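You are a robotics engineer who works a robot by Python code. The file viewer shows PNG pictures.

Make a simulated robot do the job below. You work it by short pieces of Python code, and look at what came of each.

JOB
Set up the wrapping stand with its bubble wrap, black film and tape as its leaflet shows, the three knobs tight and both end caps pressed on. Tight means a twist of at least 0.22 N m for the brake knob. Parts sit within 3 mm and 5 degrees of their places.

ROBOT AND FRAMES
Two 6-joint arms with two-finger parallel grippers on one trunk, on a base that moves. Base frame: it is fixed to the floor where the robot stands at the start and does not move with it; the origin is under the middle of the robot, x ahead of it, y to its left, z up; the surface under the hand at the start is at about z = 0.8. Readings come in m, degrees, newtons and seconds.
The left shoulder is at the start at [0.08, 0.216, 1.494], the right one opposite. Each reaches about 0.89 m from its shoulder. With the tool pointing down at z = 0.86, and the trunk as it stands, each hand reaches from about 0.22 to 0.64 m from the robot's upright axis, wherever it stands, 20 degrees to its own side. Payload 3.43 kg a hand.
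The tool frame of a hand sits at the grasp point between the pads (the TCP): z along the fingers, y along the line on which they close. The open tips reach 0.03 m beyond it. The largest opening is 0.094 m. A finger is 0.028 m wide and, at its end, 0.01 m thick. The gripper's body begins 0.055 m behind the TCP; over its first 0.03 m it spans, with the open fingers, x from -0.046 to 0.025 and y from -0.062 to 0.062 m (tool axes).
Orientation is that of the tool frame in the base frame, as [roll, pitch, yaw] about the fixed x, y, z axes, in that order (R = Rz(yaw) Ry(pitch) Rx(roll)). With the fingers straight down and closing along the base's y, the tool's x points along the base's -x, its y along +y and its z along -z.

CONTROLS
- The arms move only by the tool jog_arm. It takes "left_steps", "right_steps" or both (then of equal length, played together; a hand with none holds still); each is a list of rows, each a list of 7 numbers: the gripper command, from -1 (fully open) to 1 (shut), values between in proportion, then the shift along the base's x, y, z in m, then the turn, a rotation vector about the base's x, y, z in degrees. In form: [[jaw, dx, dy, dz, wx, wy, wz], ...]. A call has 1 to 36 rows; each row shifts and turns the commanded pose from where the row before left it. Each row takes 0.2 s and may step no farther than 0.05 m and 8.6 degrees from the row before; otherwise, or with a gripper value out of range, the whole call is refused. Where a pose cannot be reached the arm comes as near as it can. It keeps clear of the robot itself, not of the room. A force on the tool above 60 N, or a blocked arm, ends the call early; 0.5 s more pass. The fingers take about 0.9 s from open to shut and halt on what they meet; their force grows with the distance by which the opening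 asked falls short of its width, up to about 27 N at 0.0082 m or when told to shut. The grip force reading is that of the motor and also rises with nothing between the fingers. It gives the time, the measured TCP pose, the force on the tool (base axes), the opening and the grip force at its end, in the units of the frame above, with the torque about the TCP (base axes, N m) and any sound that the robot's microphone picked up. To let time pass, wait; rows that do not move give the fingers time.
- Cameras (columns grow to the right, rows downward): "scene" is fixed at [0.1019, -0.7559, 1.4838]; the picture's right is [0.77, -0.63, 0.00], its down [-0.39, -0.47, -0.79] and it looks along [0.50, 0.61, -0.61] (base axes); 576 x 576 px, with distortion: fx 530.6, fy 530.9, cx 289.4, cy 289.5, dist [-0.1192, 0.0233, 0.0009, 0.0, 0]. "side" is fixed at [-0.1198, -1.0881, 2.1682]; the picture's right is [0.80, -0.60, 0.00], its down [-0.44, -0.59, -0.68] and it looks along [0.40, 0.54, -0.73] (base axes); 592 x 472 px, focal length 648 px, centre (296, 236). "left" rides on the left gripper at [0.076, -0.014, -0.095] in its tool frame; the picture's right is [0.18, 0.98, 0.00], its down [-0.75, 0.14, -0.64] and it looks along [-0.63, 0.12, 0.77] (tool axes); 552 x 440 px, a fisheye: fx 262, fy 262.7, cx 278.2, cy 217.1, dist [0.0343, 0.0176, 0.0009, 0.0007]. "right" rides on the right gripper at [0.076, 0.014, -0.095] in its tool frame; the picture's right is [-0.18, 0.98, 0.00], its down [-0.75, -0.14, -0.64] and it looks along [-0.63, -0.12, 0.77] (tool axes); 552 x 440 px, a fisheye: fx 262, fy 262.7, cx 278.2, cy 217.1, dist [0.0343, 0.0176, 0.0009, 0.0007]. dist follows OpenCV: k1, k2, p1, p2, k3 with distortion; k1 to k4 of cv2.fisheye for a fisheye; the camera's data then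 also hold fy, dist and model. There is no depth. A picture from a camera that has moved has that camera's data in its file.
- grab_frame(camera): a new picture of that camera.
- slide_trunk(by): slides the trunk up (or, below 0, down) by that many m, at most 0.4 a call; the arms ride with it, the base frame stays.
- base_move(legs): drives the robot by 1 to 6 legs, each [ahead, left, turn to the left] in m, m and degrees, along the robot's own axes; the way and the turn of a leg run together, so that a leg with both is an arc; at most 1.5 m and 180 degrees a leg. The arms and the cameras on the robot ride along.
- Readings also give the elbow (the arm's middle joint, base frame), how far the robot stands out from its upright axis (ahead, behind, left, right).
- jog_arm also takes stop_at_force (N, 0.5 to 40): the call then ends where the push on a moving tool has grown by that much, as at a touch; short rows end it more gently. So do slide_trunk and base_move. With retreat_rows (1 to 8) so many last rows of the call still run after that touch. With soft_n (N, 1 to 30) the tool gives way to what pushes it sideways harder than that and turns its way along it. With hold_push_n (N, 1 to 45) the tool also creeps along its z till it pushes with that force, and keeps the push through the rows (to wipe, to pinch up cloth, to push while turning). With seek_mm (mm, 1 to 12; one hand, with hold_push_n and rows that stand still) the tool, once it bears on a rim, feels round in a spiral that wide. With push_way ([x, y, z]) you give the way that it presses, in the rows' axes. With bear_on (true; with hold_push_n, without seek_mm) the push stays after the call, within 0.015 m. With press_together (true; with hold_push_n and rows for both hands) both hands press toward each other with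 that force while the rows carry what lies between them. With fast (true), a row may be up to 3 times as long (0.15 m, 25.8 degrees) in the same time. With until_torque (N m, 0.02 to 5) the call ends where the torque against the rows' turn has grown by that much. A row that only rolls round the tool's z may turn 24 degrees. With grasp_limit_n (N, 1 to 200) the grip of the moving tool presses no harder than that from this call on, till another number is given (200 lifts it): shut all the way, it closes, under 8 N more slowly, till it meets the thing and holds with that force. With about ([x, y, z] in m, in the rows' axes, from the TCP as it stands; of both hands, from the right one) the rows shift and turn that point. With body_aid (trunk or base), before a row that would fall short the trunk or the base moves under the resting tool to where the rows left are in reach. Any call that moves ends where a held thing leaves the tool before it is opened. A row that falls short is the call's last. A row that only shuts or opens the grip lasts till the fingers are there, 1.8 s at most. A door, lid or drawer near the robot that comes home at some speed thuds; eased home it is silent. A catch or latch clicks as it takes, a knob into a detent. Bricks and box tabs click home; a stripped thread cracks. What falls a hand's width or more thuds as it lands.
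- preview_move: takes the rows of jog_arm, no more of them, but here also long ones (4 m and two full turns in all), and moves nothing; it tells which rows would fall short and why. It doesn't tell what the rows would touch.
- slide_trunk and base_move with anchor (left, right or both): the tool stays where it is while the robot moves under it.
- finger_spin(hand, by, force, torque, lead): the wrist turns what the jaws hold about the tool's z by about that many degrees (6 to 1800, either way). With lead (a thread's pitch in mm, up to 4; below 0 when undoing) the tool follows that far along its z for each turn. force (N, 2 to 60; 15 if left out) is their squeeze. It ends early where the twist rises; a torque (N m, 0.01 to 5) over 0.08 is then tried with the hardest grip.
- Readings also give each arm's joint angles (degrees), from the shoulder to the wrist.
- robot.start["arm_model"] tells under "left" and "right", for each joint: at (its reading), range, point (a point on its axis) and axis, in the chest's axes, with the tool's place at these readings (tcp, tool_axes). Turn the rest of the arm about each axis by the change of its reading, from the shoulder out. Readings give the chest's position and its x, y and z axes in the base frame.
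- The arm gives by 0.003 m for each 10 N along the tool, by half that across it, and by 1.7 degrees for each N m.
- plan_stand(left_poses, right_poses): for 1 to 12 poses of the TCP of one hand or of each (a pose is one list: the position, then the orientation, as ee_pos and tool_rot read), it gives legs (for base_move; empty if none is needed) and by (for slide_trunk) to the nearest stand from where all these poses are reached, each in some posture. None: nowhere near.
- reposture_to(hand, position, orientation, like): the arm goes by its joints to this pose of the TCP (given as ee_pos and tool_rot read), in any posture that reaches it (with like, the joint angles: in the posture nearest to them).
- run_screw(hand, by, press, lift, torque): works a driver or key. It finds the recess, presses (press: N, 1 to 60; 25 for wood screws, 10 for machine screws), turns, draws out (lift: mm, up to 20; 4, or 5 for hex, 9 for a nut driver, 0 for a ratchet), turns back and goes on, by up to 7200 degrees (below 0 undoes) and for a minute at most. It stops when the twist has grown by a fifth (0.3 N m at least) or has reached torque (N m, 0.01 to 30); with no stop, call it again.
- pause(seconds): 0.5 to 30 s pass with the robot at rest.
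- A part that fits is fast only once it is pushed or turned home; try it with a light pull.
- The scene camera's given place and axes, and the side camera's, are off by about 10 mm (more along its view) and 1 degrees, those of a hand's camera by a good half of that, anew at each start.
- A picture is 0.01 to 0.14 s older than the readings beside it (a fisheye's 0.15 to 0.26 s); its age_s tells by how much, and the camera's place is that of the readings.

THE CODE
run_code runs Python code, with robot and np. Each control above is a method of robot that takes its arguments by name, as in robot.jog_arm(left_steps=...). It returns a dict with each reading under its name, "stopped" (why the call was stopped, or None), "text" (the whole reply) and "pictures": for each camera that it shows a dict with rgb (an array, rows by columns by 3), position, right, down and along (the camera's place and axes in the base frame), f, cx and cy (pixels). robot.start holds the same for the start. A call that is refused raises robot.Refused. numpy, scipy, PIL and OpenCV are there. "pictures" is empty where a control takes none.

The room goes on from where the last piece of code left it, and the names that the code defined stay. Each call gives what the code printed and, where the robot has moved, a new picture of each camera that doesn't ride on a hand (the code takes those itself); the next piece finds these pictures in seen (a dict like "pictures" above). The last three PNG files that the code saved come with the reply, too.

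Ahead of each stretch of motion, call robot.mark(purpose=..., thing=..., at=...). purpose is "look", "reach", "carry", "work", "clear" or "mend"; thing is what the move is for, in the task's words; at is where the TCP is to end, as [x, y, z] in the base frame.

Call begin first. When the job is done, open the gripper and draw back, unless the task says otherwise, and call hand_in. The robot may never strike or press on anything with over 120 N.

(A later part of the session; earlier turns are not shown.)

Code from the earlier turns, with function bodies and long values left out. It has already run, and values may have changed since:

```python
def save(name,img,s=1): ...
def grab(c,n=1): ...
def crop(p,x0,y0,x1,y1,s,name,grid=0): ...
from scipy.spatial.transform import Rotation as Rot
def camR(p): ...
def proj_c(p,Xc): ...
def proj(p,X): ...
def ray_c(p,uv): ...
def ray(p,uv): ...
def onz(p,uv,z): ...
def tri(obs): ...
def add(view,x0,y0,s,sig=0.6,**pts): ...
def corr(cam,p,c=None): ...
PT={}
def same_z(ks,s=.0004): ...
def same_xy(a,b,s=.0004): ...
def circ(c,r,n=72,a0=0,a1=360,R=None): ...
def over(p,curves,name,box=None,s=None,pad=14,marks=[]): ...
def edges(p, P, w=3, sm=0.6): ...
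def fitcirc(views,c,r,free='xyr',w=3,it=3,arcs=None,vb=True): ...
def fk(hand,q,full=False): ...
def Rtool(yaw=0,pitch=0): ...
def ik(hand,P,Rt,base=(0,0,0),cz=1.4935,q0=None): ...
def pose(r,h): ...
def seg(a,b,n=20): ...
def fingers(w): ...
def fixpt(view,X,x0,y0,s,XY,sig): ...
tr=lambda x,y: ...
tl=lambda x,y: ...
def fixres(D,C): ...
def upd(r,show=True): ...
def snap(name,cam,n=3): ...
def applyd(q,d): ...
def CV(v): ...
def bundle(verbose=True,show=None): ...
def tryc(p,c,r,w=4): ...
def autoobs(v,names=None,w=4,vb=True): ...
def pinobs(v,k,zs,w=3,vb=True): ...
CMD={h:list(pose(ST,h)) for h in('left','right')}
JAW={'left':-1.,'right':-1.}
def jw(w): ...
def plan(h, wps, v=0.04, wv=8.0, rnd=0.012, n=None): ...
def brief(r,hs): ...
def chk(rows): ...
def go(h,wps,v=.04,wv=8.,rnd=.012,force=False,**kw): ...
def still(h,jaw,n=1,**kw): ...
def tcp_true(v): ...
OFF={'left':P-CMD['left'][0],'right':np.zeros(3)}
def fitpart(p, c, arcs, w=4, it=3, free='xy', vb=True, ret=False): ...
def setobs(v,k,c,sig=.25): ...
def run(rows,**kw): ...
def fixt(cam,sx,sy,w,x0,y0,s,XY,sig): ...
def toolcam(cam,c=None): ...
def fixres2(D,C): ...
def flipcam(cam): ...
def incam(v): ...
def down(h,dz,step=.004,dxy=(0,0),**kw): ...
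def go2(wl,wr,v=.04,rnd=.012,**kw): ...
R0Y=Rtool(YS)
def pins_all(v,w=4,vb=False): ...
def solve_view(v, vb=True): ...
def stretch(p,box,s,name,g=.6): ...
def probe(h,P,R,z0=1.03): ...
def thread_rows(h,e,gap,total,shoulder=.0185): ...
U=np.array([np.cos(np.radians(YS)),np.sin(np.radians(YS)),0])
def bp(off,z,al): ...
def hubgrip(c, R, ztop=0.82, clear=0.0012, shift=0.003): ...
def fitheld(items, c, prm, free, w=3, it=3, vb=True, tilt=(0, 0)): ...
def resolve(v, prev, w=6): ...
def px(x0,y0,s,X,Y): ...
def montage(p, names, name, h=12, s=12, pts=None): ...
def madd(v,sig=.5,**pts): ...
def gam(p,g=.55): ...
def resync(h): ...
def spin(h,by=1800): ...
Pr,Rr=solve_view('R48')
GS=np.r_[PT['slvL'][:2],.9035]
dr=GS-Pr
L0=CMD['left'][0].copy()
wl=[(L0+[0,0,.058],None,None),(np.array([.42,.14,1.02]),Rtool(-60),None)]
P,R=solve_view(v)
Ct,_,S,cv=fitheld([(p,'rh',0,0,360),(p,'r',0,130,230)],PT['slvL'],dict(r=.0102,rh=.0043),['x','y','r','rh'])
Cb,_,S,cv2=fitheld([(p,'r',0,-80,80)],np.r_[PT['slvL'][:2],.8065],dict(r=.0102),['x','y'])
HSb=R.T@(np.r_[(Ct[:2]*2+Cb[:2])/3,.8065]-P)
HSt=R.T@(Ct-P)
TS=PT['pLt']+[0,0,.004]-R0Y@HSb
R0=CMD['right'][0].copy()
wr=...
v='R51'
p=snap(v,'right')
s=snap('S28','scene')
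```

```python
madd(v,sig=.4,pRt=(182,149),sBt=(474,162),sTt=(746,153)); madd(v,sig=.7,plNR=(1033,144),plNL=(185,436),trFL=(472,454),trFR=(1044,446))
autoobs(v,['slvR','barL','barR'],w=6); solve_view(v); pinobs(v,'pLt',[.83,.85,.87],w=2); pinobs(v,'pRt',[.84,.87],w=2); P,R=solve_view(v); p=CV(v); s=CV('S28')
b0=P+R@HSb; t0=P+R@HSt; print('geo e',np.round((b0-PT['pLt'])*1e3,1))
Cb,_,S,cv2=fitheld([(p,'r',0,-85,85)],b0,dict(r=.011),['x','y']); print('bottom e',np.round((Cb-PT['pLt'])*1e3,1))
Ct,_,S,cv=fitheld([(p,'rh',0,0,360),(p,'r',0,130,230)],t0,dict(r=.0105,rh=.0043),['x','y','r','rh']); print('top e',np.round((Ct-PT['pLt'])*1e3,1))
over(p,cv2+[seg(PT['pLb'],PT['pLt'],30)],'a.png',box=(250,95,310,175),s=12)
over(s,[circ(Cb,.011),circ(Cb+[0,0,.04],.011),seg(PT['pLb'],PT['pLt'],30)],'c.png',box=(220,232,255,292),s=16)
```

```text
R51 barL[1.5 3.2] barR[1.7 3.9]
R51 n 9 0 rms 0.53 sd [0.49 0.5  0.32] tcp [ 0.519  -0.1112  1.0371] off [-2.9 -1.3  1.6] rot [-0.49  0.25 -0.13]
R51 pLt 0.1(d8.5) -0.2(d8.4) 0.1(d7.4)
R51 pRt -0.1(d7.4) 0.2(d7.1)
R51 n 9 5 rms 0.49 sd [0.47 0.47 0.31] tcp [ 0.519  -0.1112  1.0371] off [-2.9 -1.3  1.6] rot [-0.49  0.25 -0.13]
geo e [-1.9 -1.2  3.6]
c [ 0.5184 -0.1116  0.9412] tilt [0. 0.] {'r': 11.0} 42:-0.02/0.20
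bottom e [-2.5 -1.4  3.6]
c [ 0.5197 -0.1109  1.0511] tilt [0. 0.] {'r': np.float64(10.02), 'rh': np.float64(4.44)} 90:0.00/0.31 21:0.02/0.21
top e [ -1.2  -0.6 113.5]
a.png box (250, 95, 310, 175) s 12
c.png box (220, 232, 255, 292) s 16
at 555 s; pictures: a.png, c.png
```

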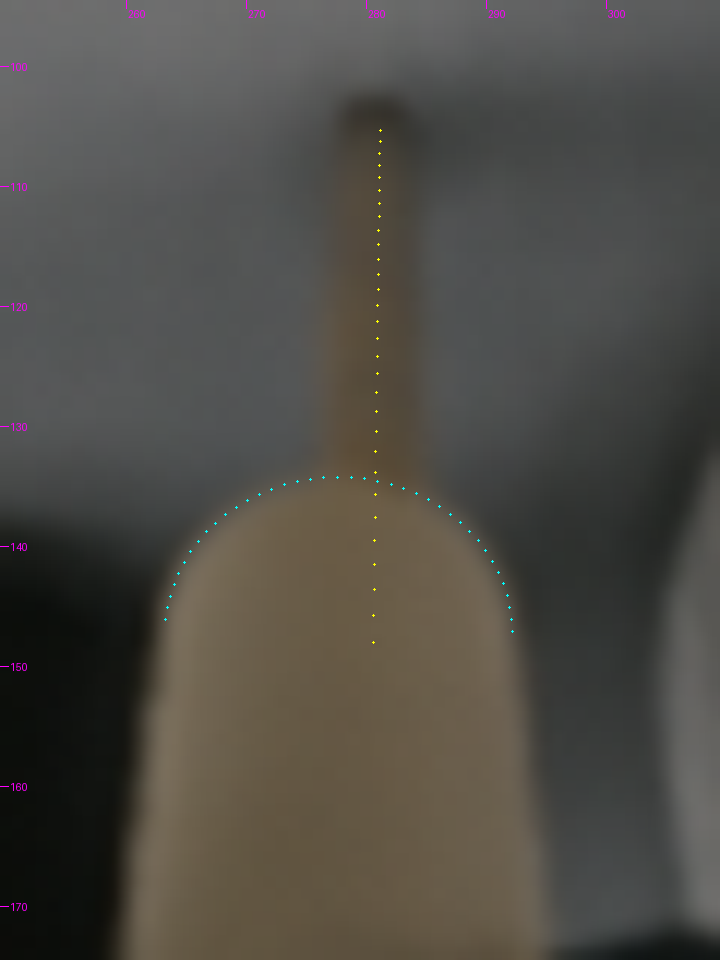

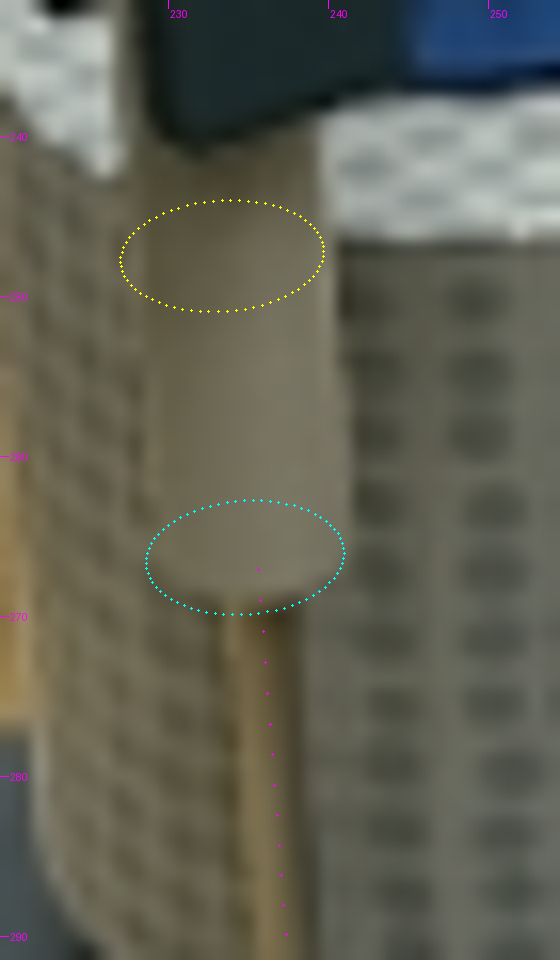

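```python
j=JAW['right']
rr=[[j,.0018,.0009,0,.4,0,0],[j,0,0,-.001,0,0,0]]+[[j,0,0,-.0015,0,0,0]]*4+[[j,0,0,-.004,0,0,0]]*4
r=run({'right':rr},stop_at_force=3)
v='R52'; p=snap(v,'right'); s=snap('S29','scene')
resolve(v,'R51',w=7); autoobs(v,['slvR','barL','barR'],w=6); solve_view(v); pinobs(v,'pLt',[.83,.85],w=2); P,R=solve_view(v); p=CV(v)
b0=P+R@HSb; t0=P+R@HSt; print('geo e',np.round((b0-PT['pLt'])*1e3,1))
Cb,_,S,cv2=fitheld([(p,'r',0,-85,85)],b0,dict(r=.011),['x','y']); print('bottom e',np.round((Cb-PT['pLt'])*1e3,1))
Ct,_,S,cv=fitheld([(p,'rh',0,0,360),(p,'r',0,130,230)],t0,dict(r=.0105,rh=.0043),['x','y','r','rh']); print('top e',np.round((Ct-PT['pLt'])*1e3,1))
over(s,[circ(Cb,.011),circ(Cb+[0,0,.04],.011),seg(PT['pLb'],PT['pLt'],30)],'c.png',box=(220,232,255,292),s=16)
```

```text
right pos [ 0.5218 -0.1077  1.035 ] -cmd [-1.9  1.2  1.6] rot [-0.33 -0.21 -0.2 ] F [-0.9, -0.2, 0.9] T [0.0, 0.04, -0.01] w 0.0214 ff 13.7
t 556.3 chest [0.0689, -0.0011, 1.5053] stopped stopped in row 5 (right hand): the force on the tool changed by as much as was asked; the commanded pose now lies on the row's line, as far along as the tool got | right joints allow a turn about the tool's z of: [140.0, -190.0] / stopped in row 5 (right hand): the force on the tool changed by as much as was asked; the commanded pose now lies on the row's line, as far along as the tool got
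R52 cam in tool [ 75.9  13.5 -93.9] rot [-0.03  0.22 -0.15]
R52 pRt [ 0.1 -1.2] 0.98 | sBt [ 0.9 -1. ] 1.00 | sTt [ 0. -1.] 0.99 | plNR [ 0.  -0.7] 0.99 | plNL [ 0.7 -1.2] 1.00 | trFL [ 0.7 -1.5] 1.00 | trFR [ 0.2 -0.6] 1.00
R52 barL[-1.2  0.7] barR[-0.8  0.8]
R52 n 9 0 rms 0.55 sd [0.45 0.39 0.29] tcp [ 0.5225 -0.1099  1.0346] off [-1.2 -0.9  1.2] rot [-0.35 -0.05 -0.1 ]
R52 pLt - -0.2(d7.0)
R52 n 9 1 rms 0.54 sd [0.45 0.38 0.29] tcp [ 0.5225 -0.1098  1.0346] off [-1.2 -0.9  1.2] rot [-0.35 -0.05 -0.1 ]
geo e [2.2 1.1 1. ]
c [ 0.5223 -0.1095  0.9386] tilt [0. 0.] {'r': 11.0} 42:-0.00/0.17
bottom e [1.4 0.8 1. ]
c [ 0.5232 -0.1097  1.0486] tilt [0. 0.] {'r': np.float64(10.01), 'rh': np.float64(4.48)} 90:-0.01/0.29 21:0.10/0.21
top e [  2.3   0.5 111. ]
c.png box (220, 232, 255, 292) s 16
at 556 s; pictures: scene, side, c.png
```

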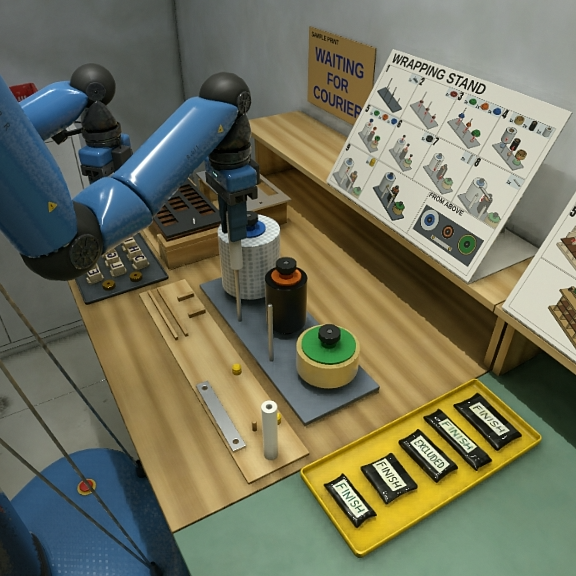

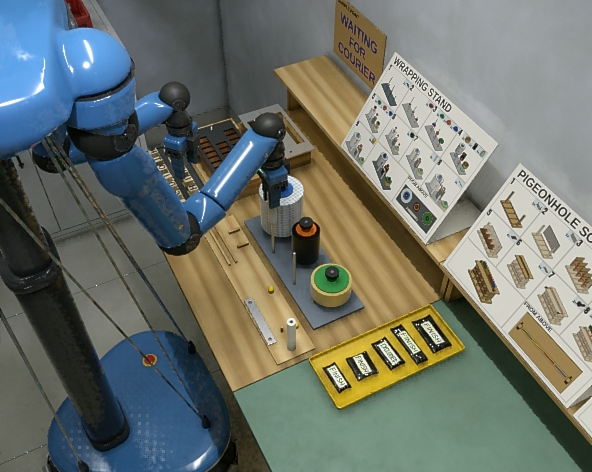

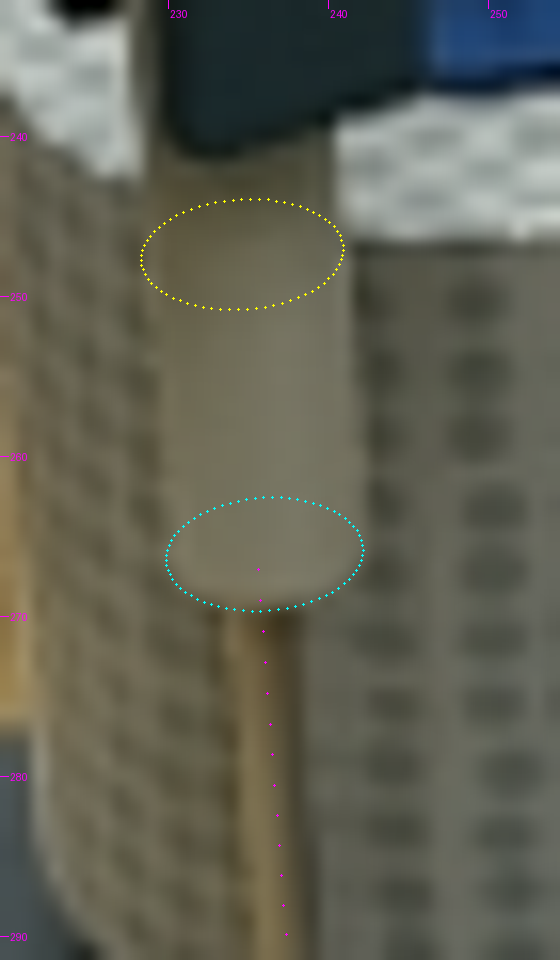

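```python
rr=[[j,-.0003,-.00016,0,0,0,0]]*5+[[j,0,0,0,0,0,0]]*5
r=run({'right':rr},hold_push_n=2)
def slv_meas(v,prev,pin,extra=('slvR','barL','barR')):
    p=snap(v,'right'); resolve(v,prev,w=7); autoobs(v,list(extra),w=6,vb=False); P,R=solve_view(v); p=CV(v)
    b0=P+R@HSb; t0=P+R@HSt; print('geo e',np.round((b0-PT[pin])*1e3,1))
    Cb,_,S,cv2=fitheld([(p,'r',0,-85,85)],b0,dict(r=.011),['x','y'],vb=False); print('bottom e',np.round((Cb-PT[pin])*1e3,1))
    Ct,_,S,cv=fitheld([(p,'rh',0,0,360),(p,'r',0,130,230)],t0,dict(r=.0105,rh=.0043),['x','y','r','rh'],vb=False); print('top e',np.round((Ct-PT[pin])*1e3,1))
    return p,Cb,Ct,cv+cv2
p,Cb,Ct,cv=slv_meas('R53','R52','pLt'); s=snap('S30','scene')
over(s,[circ(Cb,.011),circ(Cb+[0,0,.04],.011),seg(PT['pLb'],PT['pLt'],30)],'c.png',box=(220,232,255,292),s=16)
```

```text
right pos [ 0.521  -0.1092  1.0296] -cmd [-1.2  0.5 -3.8] rot [-0.33 -0.21 -0.2 ] F [-0.5, -0.5, 0.6] T [-0.06, 0.02, 0.01] w 0.0214 ff 13.4
t 558.5 chest [0.0688, -0.0011, 1.5053] stopped None | right joints allow a turn about the tool's z of: [140.0, -190.0]
R53 cam in tool [ 76.8  14.1 -94.1] rot [-0.03  0.16 -0.18]
R53 pRt [ 0.5 -2.8] 0.97 | sBt [-0.3 -2.7] 0.99 | sTt [ 0.6 -1.7] 0.99 | plNR [ 0.7 -1.3] 0.99 | plNL [-0.4 -1.3] 1.00 | trFL [-0.6 -1.3] 1.00 | trFR [ 0.7 -1.2] 1.00
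R53 n 8 0 rms 0.69 sd [0.46 0.39 0.32] tcp [ 0.5211 -0.1103  1.0314] off [-1.1 -2.   3. ] rot [-0.34 -0.1  -0.07]
geo e [ 0.9  0.6 -2.2]
bottom e [ 0.   0.3 -2.2]
top e [  0.9   0.  107.8]
c.png box (220, 232, 255, 292) s 16
at 559 s; pictures: scene, side, c.png
```

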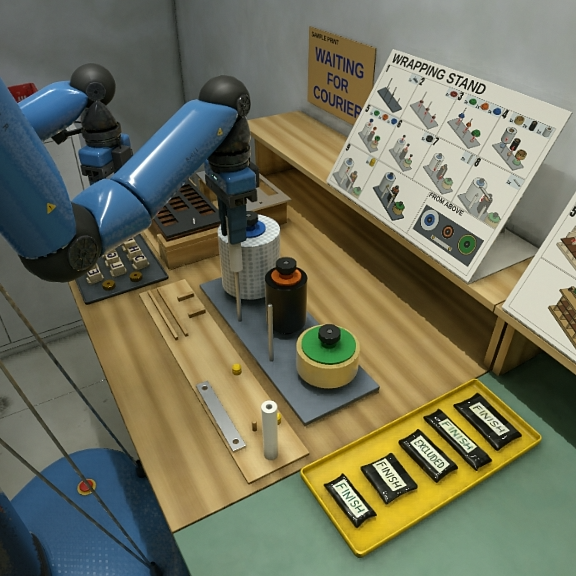

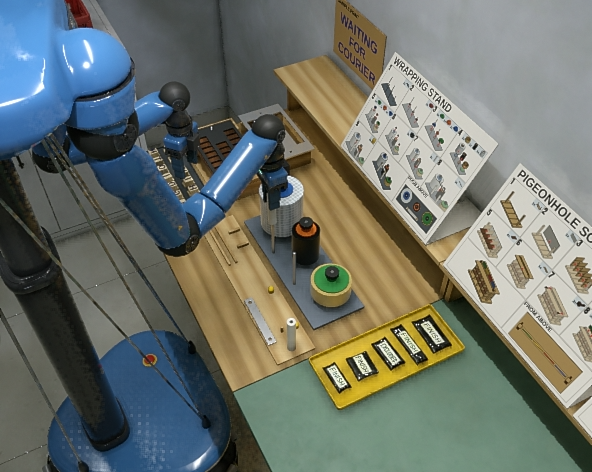

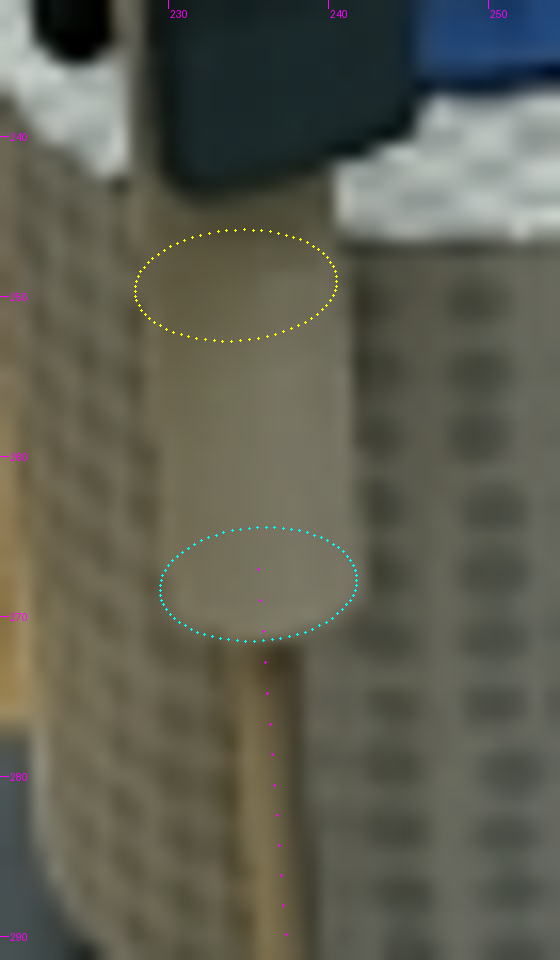

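```python
rr=[[j,-.00014,0,-.004,0,-.08,0]]*5+[[j,0,0,-.005,0,0,0]]*19+[[j,0,0,-.003,0,0,0]]*2+[[j,0,0,-.002,0,0,0]]*3
print(np.sum(rr,0))
r=run({'right':rr},stop_at_force=7,soft_n=2.5)
v='R54'; p=snap(v,'right'); s=snap('S31','scene'); save('a.png',p['rgb'],2); crop(s,205,220,295,340,8,'c.png',10)
```

```text
[29.     -0.0007  0.     -0.127   0.     -0.4     0.    ]
right pos [ 0.5211 -0.1104  0.909 ] -cmd [-0.4 -2.1  3. ] rot [-0.32  0.29 -0.2 ] F [-0.7, -0.9, 1.0] T [-0.05, 0.06, 0.03] w 0.0214 ff 12.7
t 564.8 chest [0.0692, -0.0011, 1.5052] stopped stopped in row 29 (right hand): the force on the tool changed by as much as was asked; the commanded pose now lies on the row's line, as far along as the tool got | right joints allow a turn about the tool's z of: [140.0, -190.0] / stopped in row 29 (right hand): the force on the tool changed by as much as was asked; the commanded pose now lies on the row's line, as far along as the tool got
R54 cam in tool [ 76.3  13.1 -94.8] rot [0.07 0.22 0.03]
at 565 s; pictures: scene, side, a.png, c.png
```

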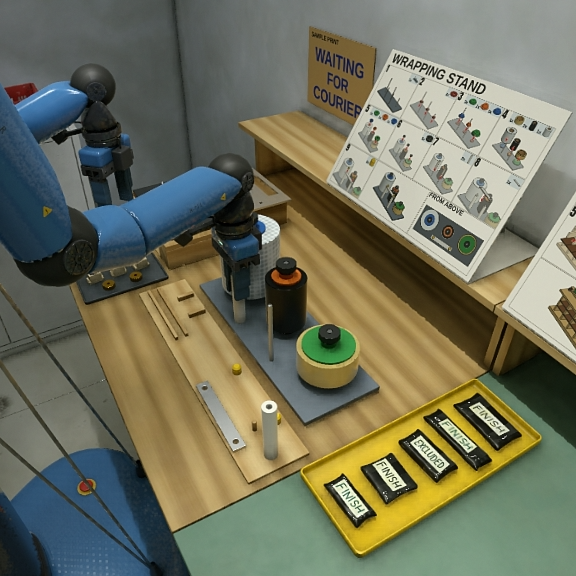

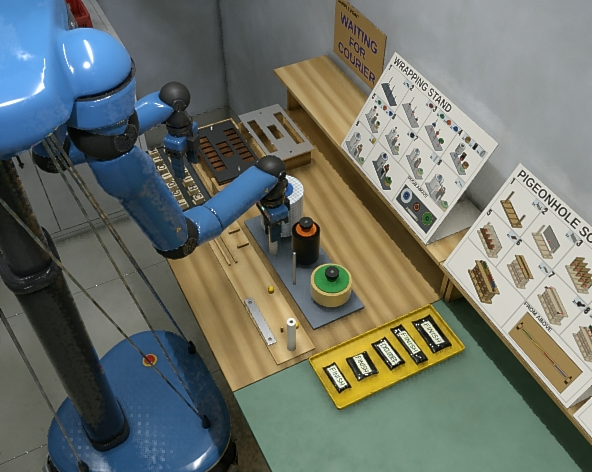

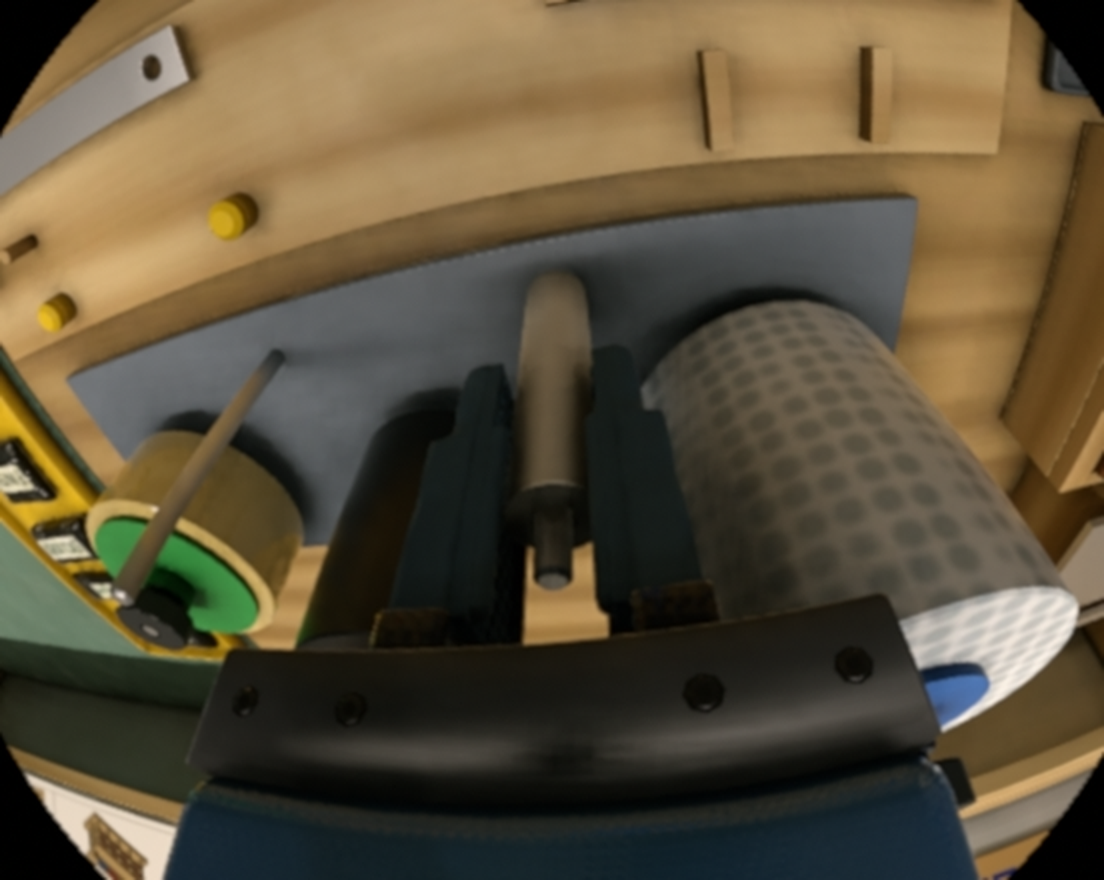

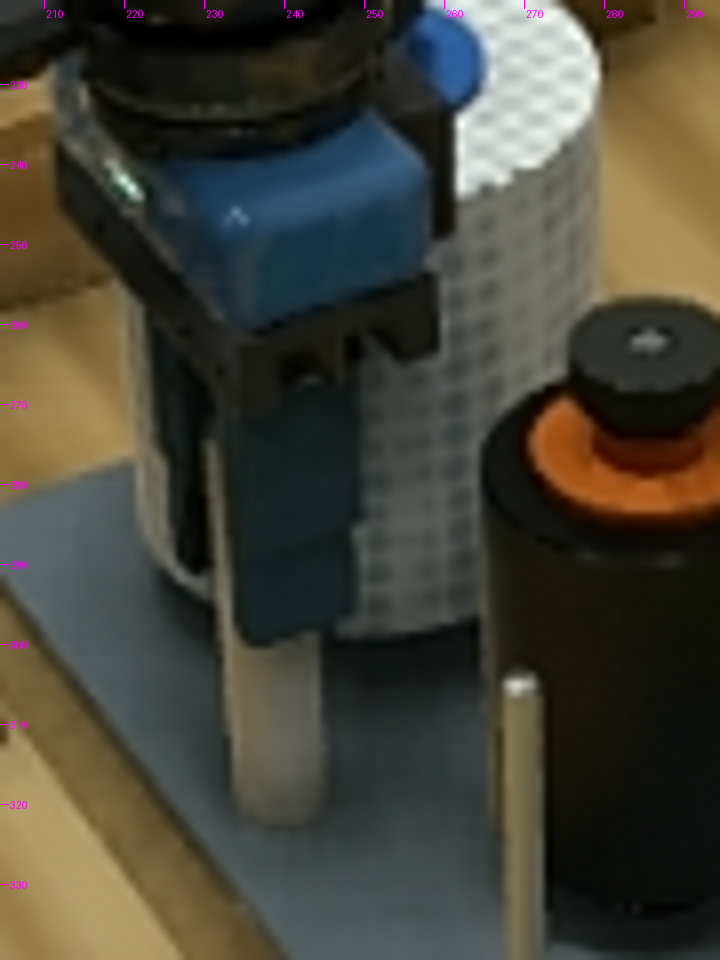

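```python
OFF['right']=np.array([-.001,-.001,.0015]); resync('right'); JAW['right']=1
robot.mark(purpose='clear',thing='first sleeve',at=[.49,-.106,.96])
r=run({'right':[[jw(.034),0,0,0,0,0,0]]})
GS=np.r_[PT['slvR'][:2],.896]; R0=CMD['right'][0].copy()
wr=[(R0+[0,0,.02],R0Y,None),(R0-U*.035+[0,0,.065],R0Y,None),(np.array([.395,-.36,.98]),R0Y,jw(.038)),(GS-OFF['right']+[0,0,.065],R0Y,None),(GS-OFF['right'],R0Y,jw(.035))]
robot.mark(purpose='reach',thing='second sleeve',at=list(GS))
r=go('right',wr,v=.032,rnd=.008)
v='R55'; p=snap(v,'right'); autoobs(v,['slvR','barL','barR'],w=6); P,R=solve_view(v); p=CV(v); print(np.round((PT['slvR']-P)*1e3,1))
over(p,[circ(PT['slvR'],.0043),circ(PT['slvR'],.011),circ(np.r_[PT['slvR'][:2],.8065],.011)],'a.png',box=(0,0,552,440),s=2)
```

```text
right pos [ 0.5212 -0.1103  0.9086] -cmd [-0.9 -0.9  1.1] rot [-0.1   0.02 -0.  ] F [-0.3, 0.9, -0.8] T [0.01, 0.0, 0.0] w 0.0333 ff 0.1
t 565.5 chest [0.0688, -0.0011, 1.5053] stopped None | right joints allow a turn about the tool's z of: [140.0, -190.0]
right pos [ 0.3865 -0.386   0.8971] -cmd [ 1.8 -1.8  2.6] rot [-0.07  0.21  0.  ] F [-0.2, 0.2, -0.4] T [-0.01, 0.0, -0.01] w 0.0357 ff 0.0
t 569.2 chest [0.0686, -0.0011, 1.5053] stopped None | right joints allow a turn about the tool's z of: [190.0, -140.0]
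R55 cam in tool [ 75.7  14.1 -93.4] rot [-0.02  0.03  0.02]
R55 barL[1.  0.6] barR[1.1 0.3]
R55 n 2 0 rms 0.24 sd [0.35 0.32 0.45] tcp [ 0.3859 -0.3875  0.8962] off [ 1.2 -3.4  1.7] rot [-0.06  0.28 -0.05]
[-2.2  2.4 20.3]
a.png box (0, 0, 552, 440) s 2
at 569 s; pictures: scene, side, a.png
```

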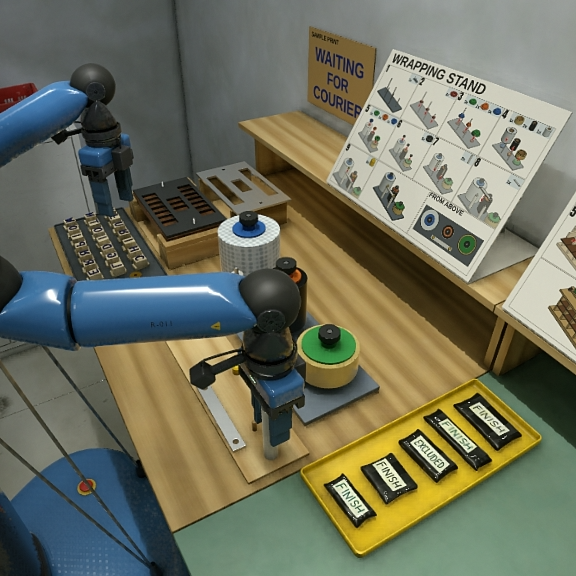

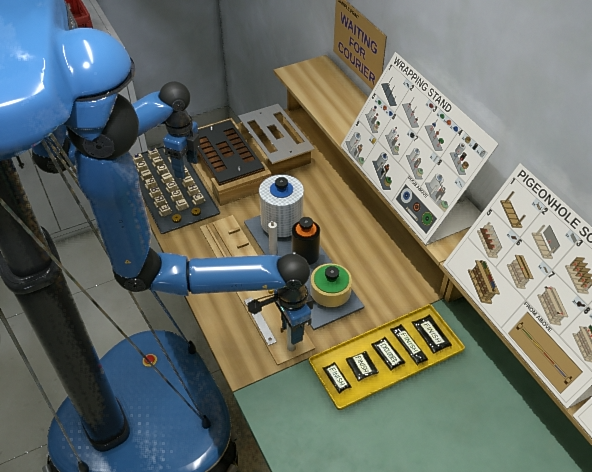

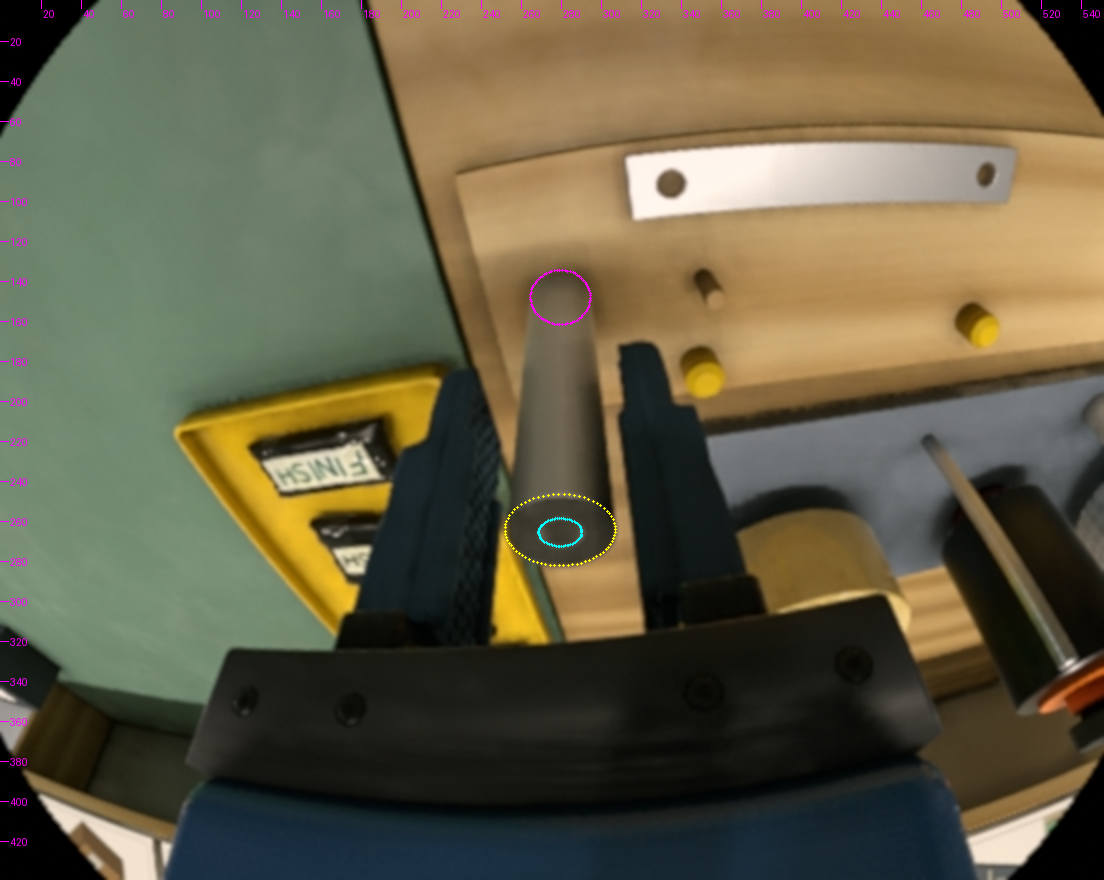

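```python
r=run({'right':[[JAW['right'],-.0014,.0014,0,0,0,0],[1,0,0,0,0,0,0]]},grasp_limit_n=15)
v='R56'; p=snap(v,'right'); autoobs(v,['barL','barR'],w=6); P,R=solve_view(v); p=CV(v)
Ct,_,S,cv=fitheld([(p,'rh',0,0,360),(p,'r',0,130,230)],PT['slvR'],dict(r=.0102,rh=.0043),['x','y','r','rh'])
Cb,_,S,cv2=fitheld([(p,'r',0,-80,80)],np.r_[PT['slvR'][:2],.8065],dict(r=.011),['x','y'])
print(np.round((Ct-P)*1e3,1),np.round((Cb-P)*1e3,1))
over(gam(p,.8),cv+cv2,'a.png',box=(220,120,340,290),s=6)
HSb=R.T@(Cb-P); HSt=R.T@(Ct-P)
```

```text
right pos [ 0.3845 -0.3843  0.8955] -cmd [ 1.2 -1.5  1. ] rot [-0.05  0.31  0.  ] F [0.5, 0.4, -0.3] T [0.03, -0.01, 0.0] w 0.0219 ff 13.5
t 570.7 chest [0.0686, -0.0011, 1.5053] stopped None | right joints allow a turn about the tool's z of: [190.0, -150.0]
R56 cam in tool [ 77.2  13.5 -93.9] rot [-0.05  0.    0.1 ]
R56 barL[-0.7 -0.9] barR[-0.6 -0.7]
R56 n 2 0 rms 0.10 sd [0.34 0.33 0.45] tcp [ 0.3836 -0.3855  0.8958] off [ 0.3 -2.7  1.3] rot [ 0.03  0.28 -0.11]
c [ 0.3843 -0.3851  0.9164] tilt [0. 0.] {'r': np.float64(10.22), 'rh': np.float64(4.63)} 75:-0.00/0.47 23:0.00/0.41
c [ 0.3835 -0.3852  0.8065] tilt [0. 0.] {'r': 11.0} 38:-0.01/0.21
[ 0.7  0.4 20.6] [ -0.1   0.3 -89.3]
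a.png box (220, 120, 340, 290) s 6
at 571 s; pictures: scene, side, a.png
```

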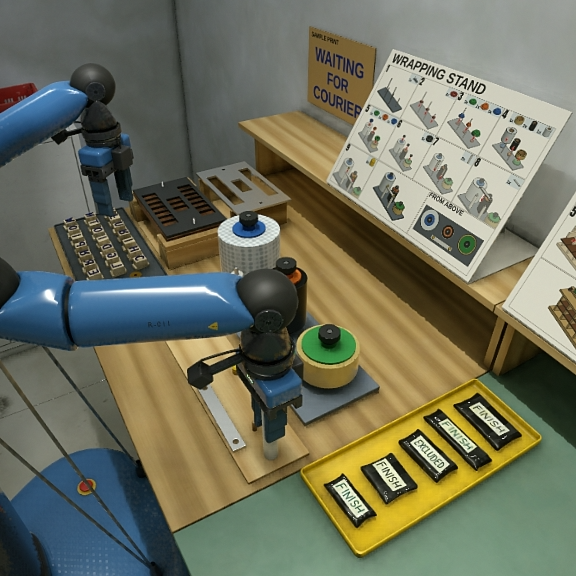

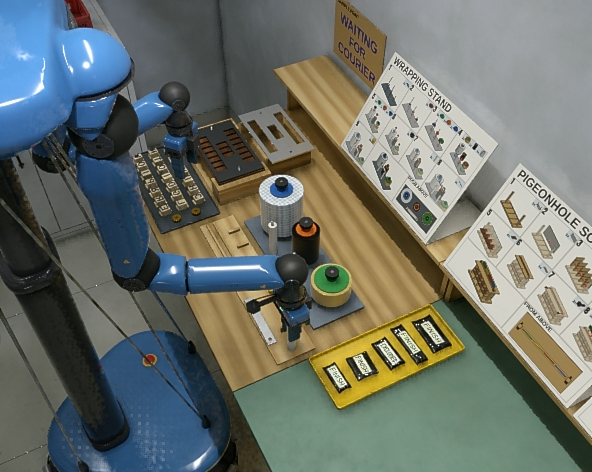

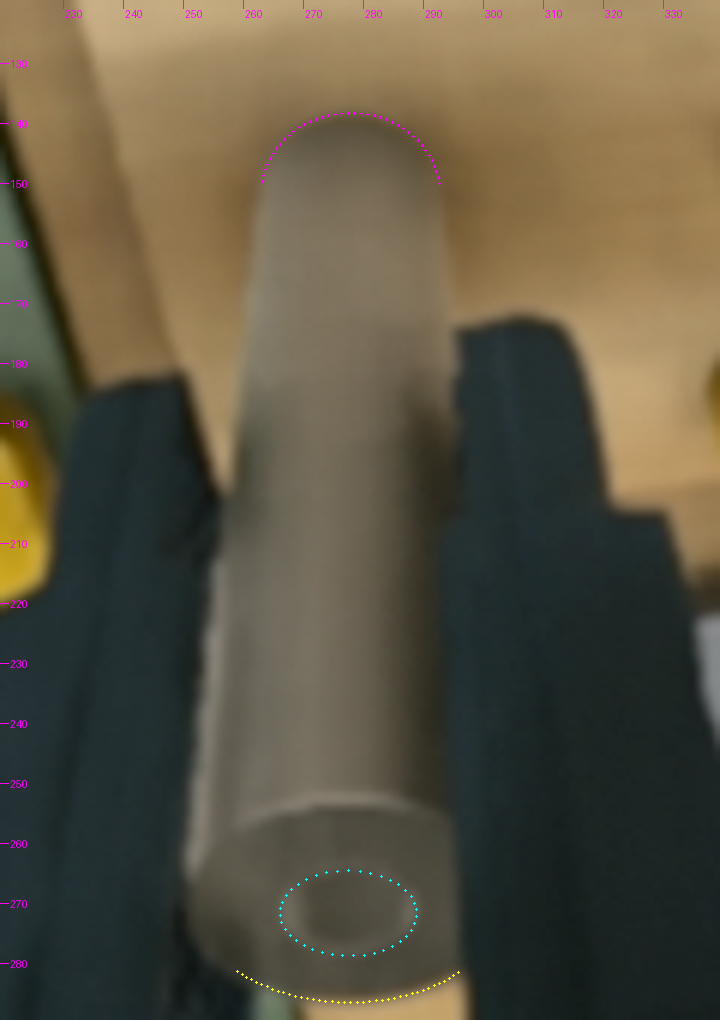

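```python
OFF['right']=np.array([-.0013,-.0011,.002])
Rh=Rot.from_euler('y',.2,degrees=True).as_matrix()@R0Y
TS=PT['pRt']+[0,0,.0045]-Rh@HSb; print(TS)
R0=CMD['right'][0].copy()
wr=[(R0+[0,0,.055],R0Y,None),(np.array([.44,-.31,1.025]),R0Y,None),(TS-OFF['right']+[-.012,-.015,.003],R0Y,None),(TS-OFF['right'],R0Y,None)]
robot.mark(purpose='carry',thing='second sleeve',at=list(TS-[0,0,.129]))
r=go('right',wr,v=.028,rnd=.009)
v='R57'; p=snap(v,'right'); s=snap('S32','scene')
over(p,[np.array([PT[k] for k in('plNR','plNL','sBt','sFt','sTt','pRt','pLt','pRb','trFR','cap1','cap2')])],'a.png',box=(0,0,552,440),s=2)
montage(p,['pLt','sBt','sTt','sFt','plNR','plNL','trFL','trFR'],'b.png')
```

```text
[ 0.5024 -0.2338  1.0314]
right pos [ 0.5049 -0.2335  1.0313] -cmd [ 1.2 -0.8  1.9] rot [-0.05  0.31  0.  ] F [-0.1, 0.8, 0.1] T [0.02, -0.01, -0.02] w 0.0219 ff 13.1
t 573.6 chest [0.0687, -0.0012, 1.5053] stopped None | right joints allow a turn about the tool's z of: [160.0, -180.0]
R57 cam in tool [ 77.6  14.8 -93.3] rot [-0.18 -0.16  0.06]
a.png box (0, 0, 552, 440) s 2
at 574 s; pictures: scene, side, a.png, b.png
```

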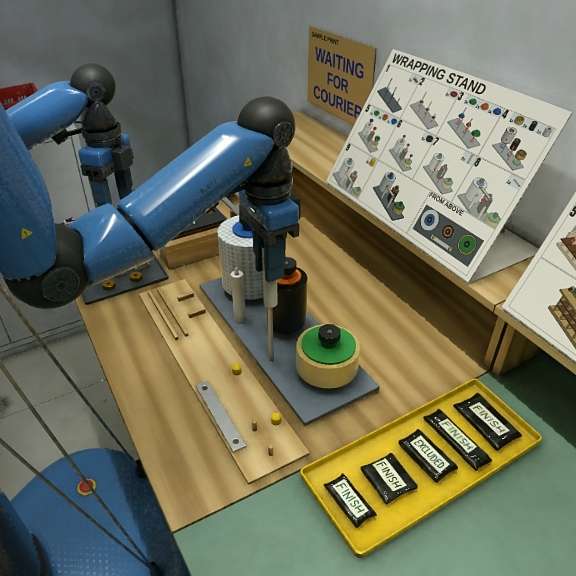

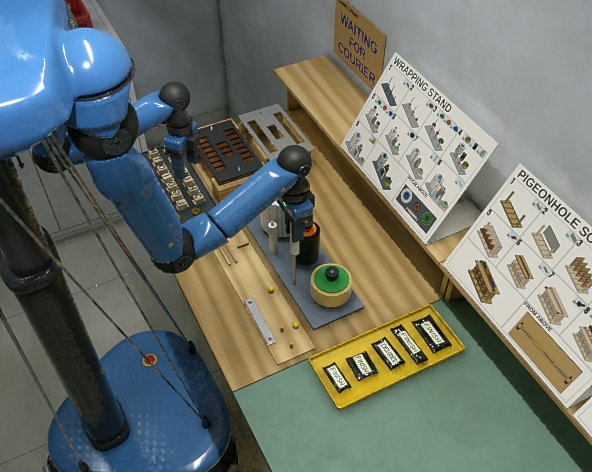

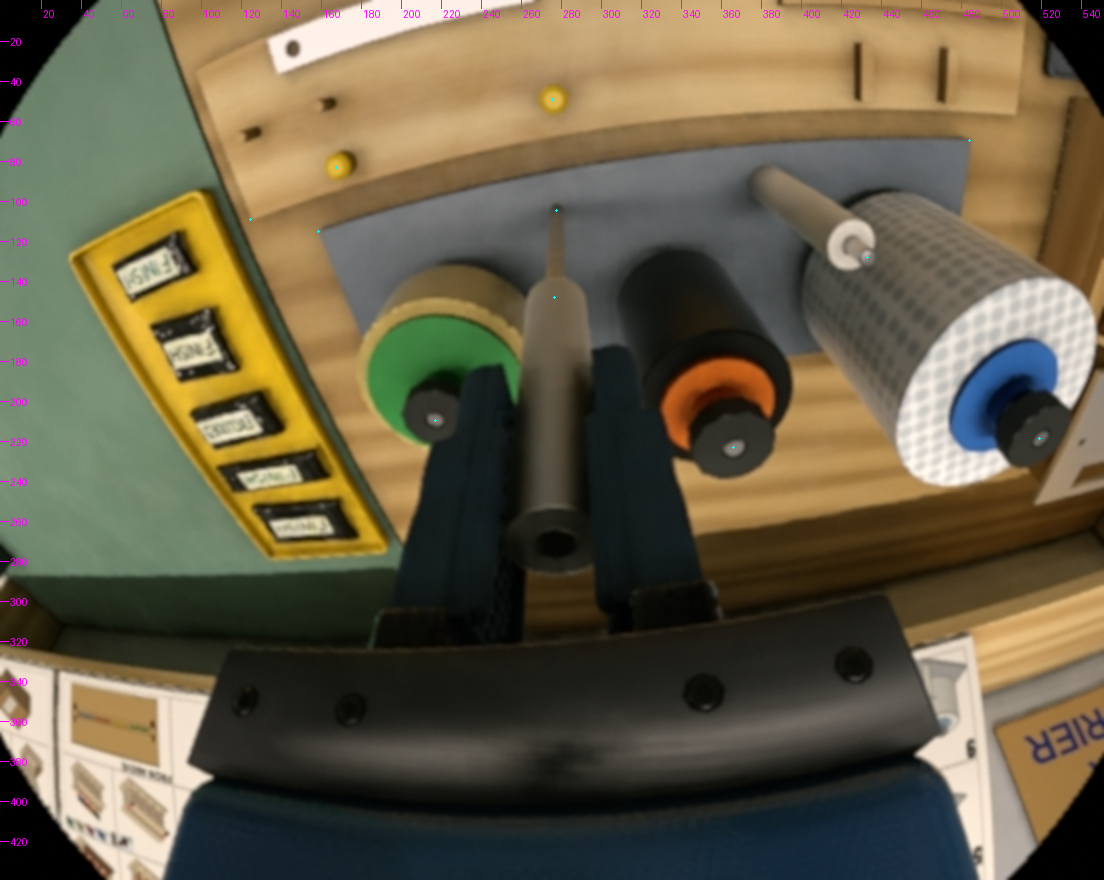

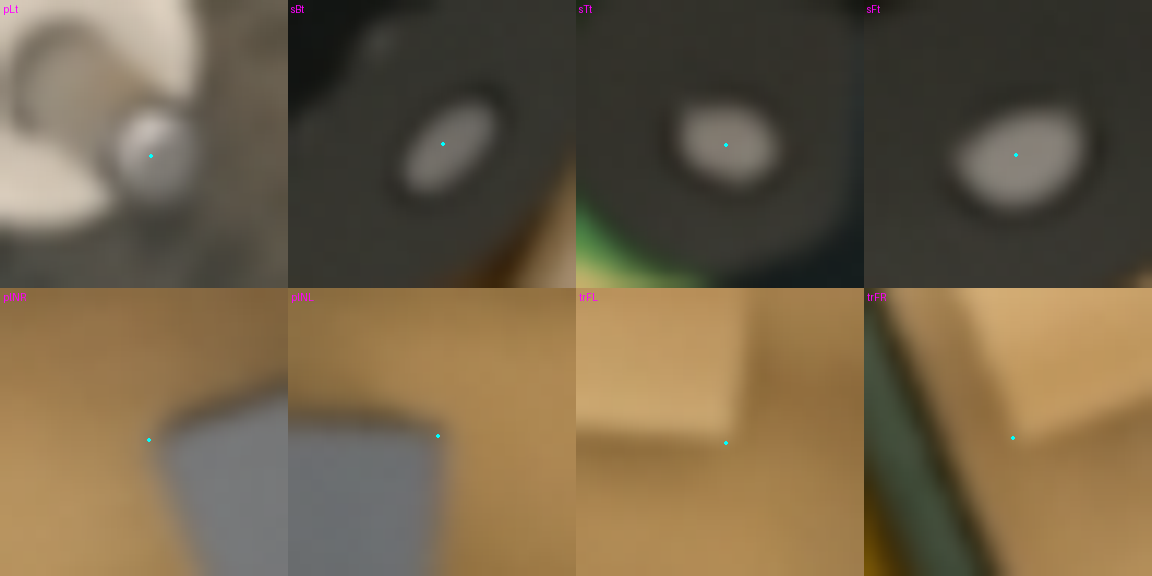

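```python
madd(v,sig=.4,pLt=(157,160),sBt=(450,148),sTt=(729,146)); madd(v,sig=.7,sFt=(1021,160),plNR=(150,436),plNL=(448,428),trFL=(731,441),trFR=(1021,446))
autoobs(v,['barR'],w=6); solve_view(v); pinobs(v,'pRt',[.83,.85,.87],w=2); P,R=solve_view(v); p=CV(v); s=CV('S32')
b0=P+R@HSb; t0=P+R@HSt; print('geo e',np.round((b0-PT['pRt'])*1e3,1))
Cb,_,S,cv2=fitheld([(p,'r',0,-85,85)],b0,dict(r=.011),['x','y']); print('bottom e',np.round((Cb-PT['pRt'])*1e3,1))
over(p,cv2+[seg(PT['pRb'],PT['pRt'],30)],'a.png',box=(250,95,310,175),s=12)
over(s,[circ(Cb,.011),circ(Cb+[0,0,.04],.011),seg(PT['pRb'],PT['pRt'],30)],'c.png',box=(253,270,288,330),s=16)
```

```text
R57 barR[0.5 1. ]
R57 n 9 0 rms 0.57 sd [0.4  0.41 0.27] tcp [ 0.5035 -0.2339  1.0309] off [-0.2 -1.2  1.5] rot [ 0.02  0.17 -0.07]
R57 pRt -0.2(d8.4) 0.1(d7.3) 0.1(d7.2)
R57 n 9 3 rms 0.55 sd [0.38 0.39 0.27] tcp [ 0.5035 -0.2339  1.0309] off [-0.2 -1.2  1.5] rot [ 0.02  0.17 -0.07]
geo e [ 1.2 -0.   4. ]
c [ 0.5032 -0.2337  0.9416] tilt [0. 0.] {'r': 11.0} 42:-0.00/0.15
bottom e [ 0.8 -0.1  4. ]
a.png box (250, 95, 310, 175) s 12
c.png box (253, 270, 288, 330) s 16
at 574 s; pictures: a.png, c.png
```

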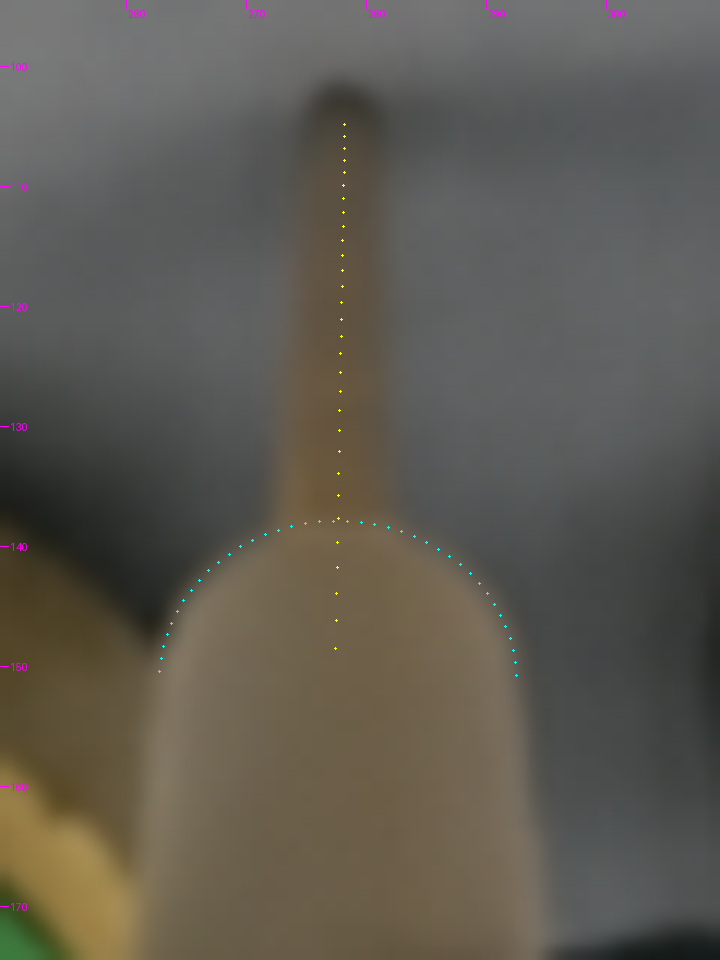

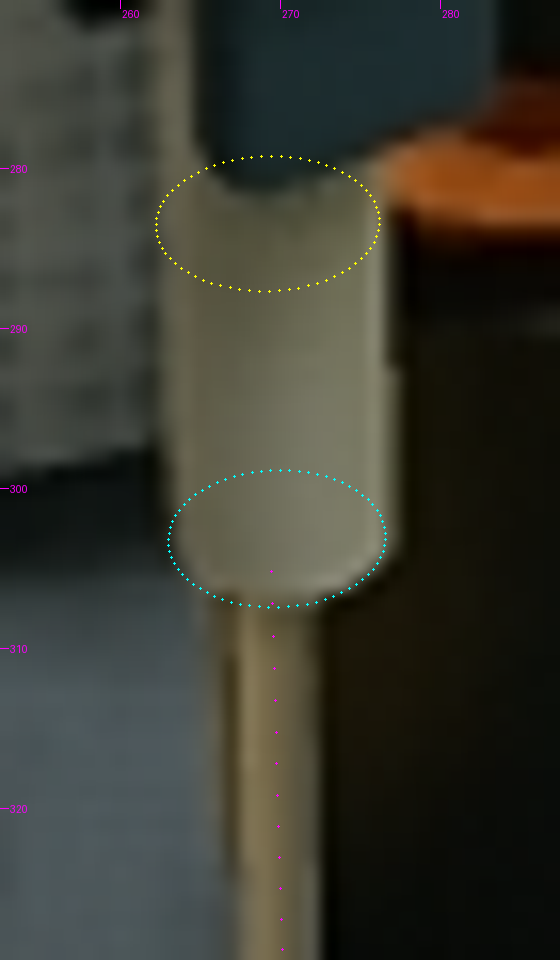

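```python
j=JAW['right']
rr=[[j,-.0005,0,-.001,0,0,0]]+[[j,0,0,-.0015,0,0,0]]*4+[[j,0,0,-.003,0,0,0]]+[[j,0,0,-.005,0,0,0]]*22+[[j,0,0,-.003,0,0,0]]*2+[[j,0,0,-.002,0,0,0]]*4
print(np.sum(rr,0),len(rr))
r=run({'right':rr},stop_at_force=4.5,soft_n=2.5)
```

```text
[34.     -0.0005  0.     -0.134   0.      0.      0.    ] 34
right pos [ 0.5035 -0.2326  0.9022] -cmd [0.3 0.1 1.5] rot [-0.05  0.31  0.  ] F [-1.1, -0.8, 1.4] T [0.04, 0.03, -0.03] w 0.0219 ff 13.3
t 580.7 chest [0.0689, -0.0012, 1.5053] stopped stopped in row 34 (right hand): the force on the tool changed by as much as was asked; the commanded pose now lies on the row's line, as far along as the tool got | right joints allow a turn about the tool's z of: [160.0, -180.0] / stopped in row 34 (right hand): the force on the tool changed by as much as was asked; the commanded pose now lies on the row's line, as far along as the tool got
at 581 s; pictures: scene, side
```

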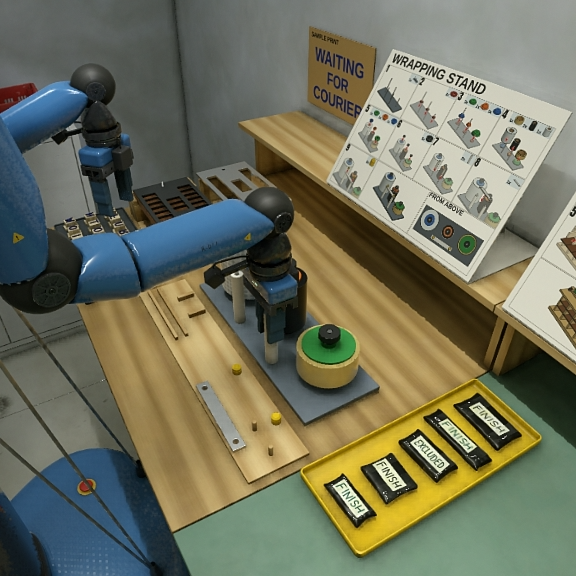

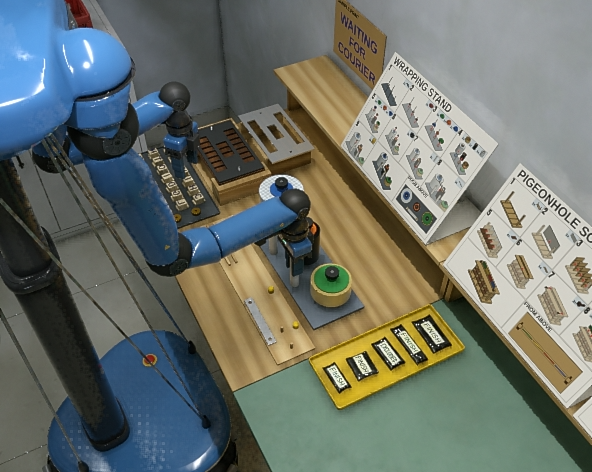

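```python
snap('R58','right'); s=snap('S33','scene')
bl,br=PT['barL'],PT['barR']; bd=(bl-br); L=np.linalg.norm(bd); bd/=L; bn=np.array([bd[1],-bd[0],0]); print(L,np.degrees(np.arctan2(bd[1],bd[0])),bl,br)
pd=PT['pLt']-PT['pRt']; print(np.linalg.norm(pd),np.degrees(np.arctan2(pd[1],pd[0])),PT['pLt'],PT['pRt'])
def rect(z,w=.012,e=.0125):
    a=br-bd*e; b=bl+bd*e; Q=[a-bn*w,a+bn*w,b+bn*w,b-bn*w,a-bn*w]
    return np.vstack([seg(np.r_[Q[i][:2],z],np.r_[Q[i+1][:2],z],30 if i%2 else 8) for i in range(4)])
over(CV('R42'),[rect(.8118),rect(.8065)],'a.png',s=6)
over(s,[rect(.8118),rect(.8065)],'b.png',s=10)
over(CV('R49'),[circ(PT['cap1'],.005),circ(np.r_[PT['cap1'][:2],.8065],.007)],'c.png',s=14)
```

```text
R58 cam in tool [ 78.6  14.1 -94.2] rot [-0.18 -0.02  0.06]
0.12423709602244143 80.03476289686593 [ 0.3749 -0.2143  0.8118] [ 0.3534 -0.3367  0.8118]
0.12469913078535738 81.46700309990602 [ 0.5209 -0.1102  0.9376] [ 0.5024 -0.2336  0.9376]
a.png box (51, 118, 248, 213) s 6
b.png box (180, 366, 260, 466) s 10
c.png box (407, 140, 454, 188) s 14
at 581 s; pictures: a.png, b.png, c.png
```

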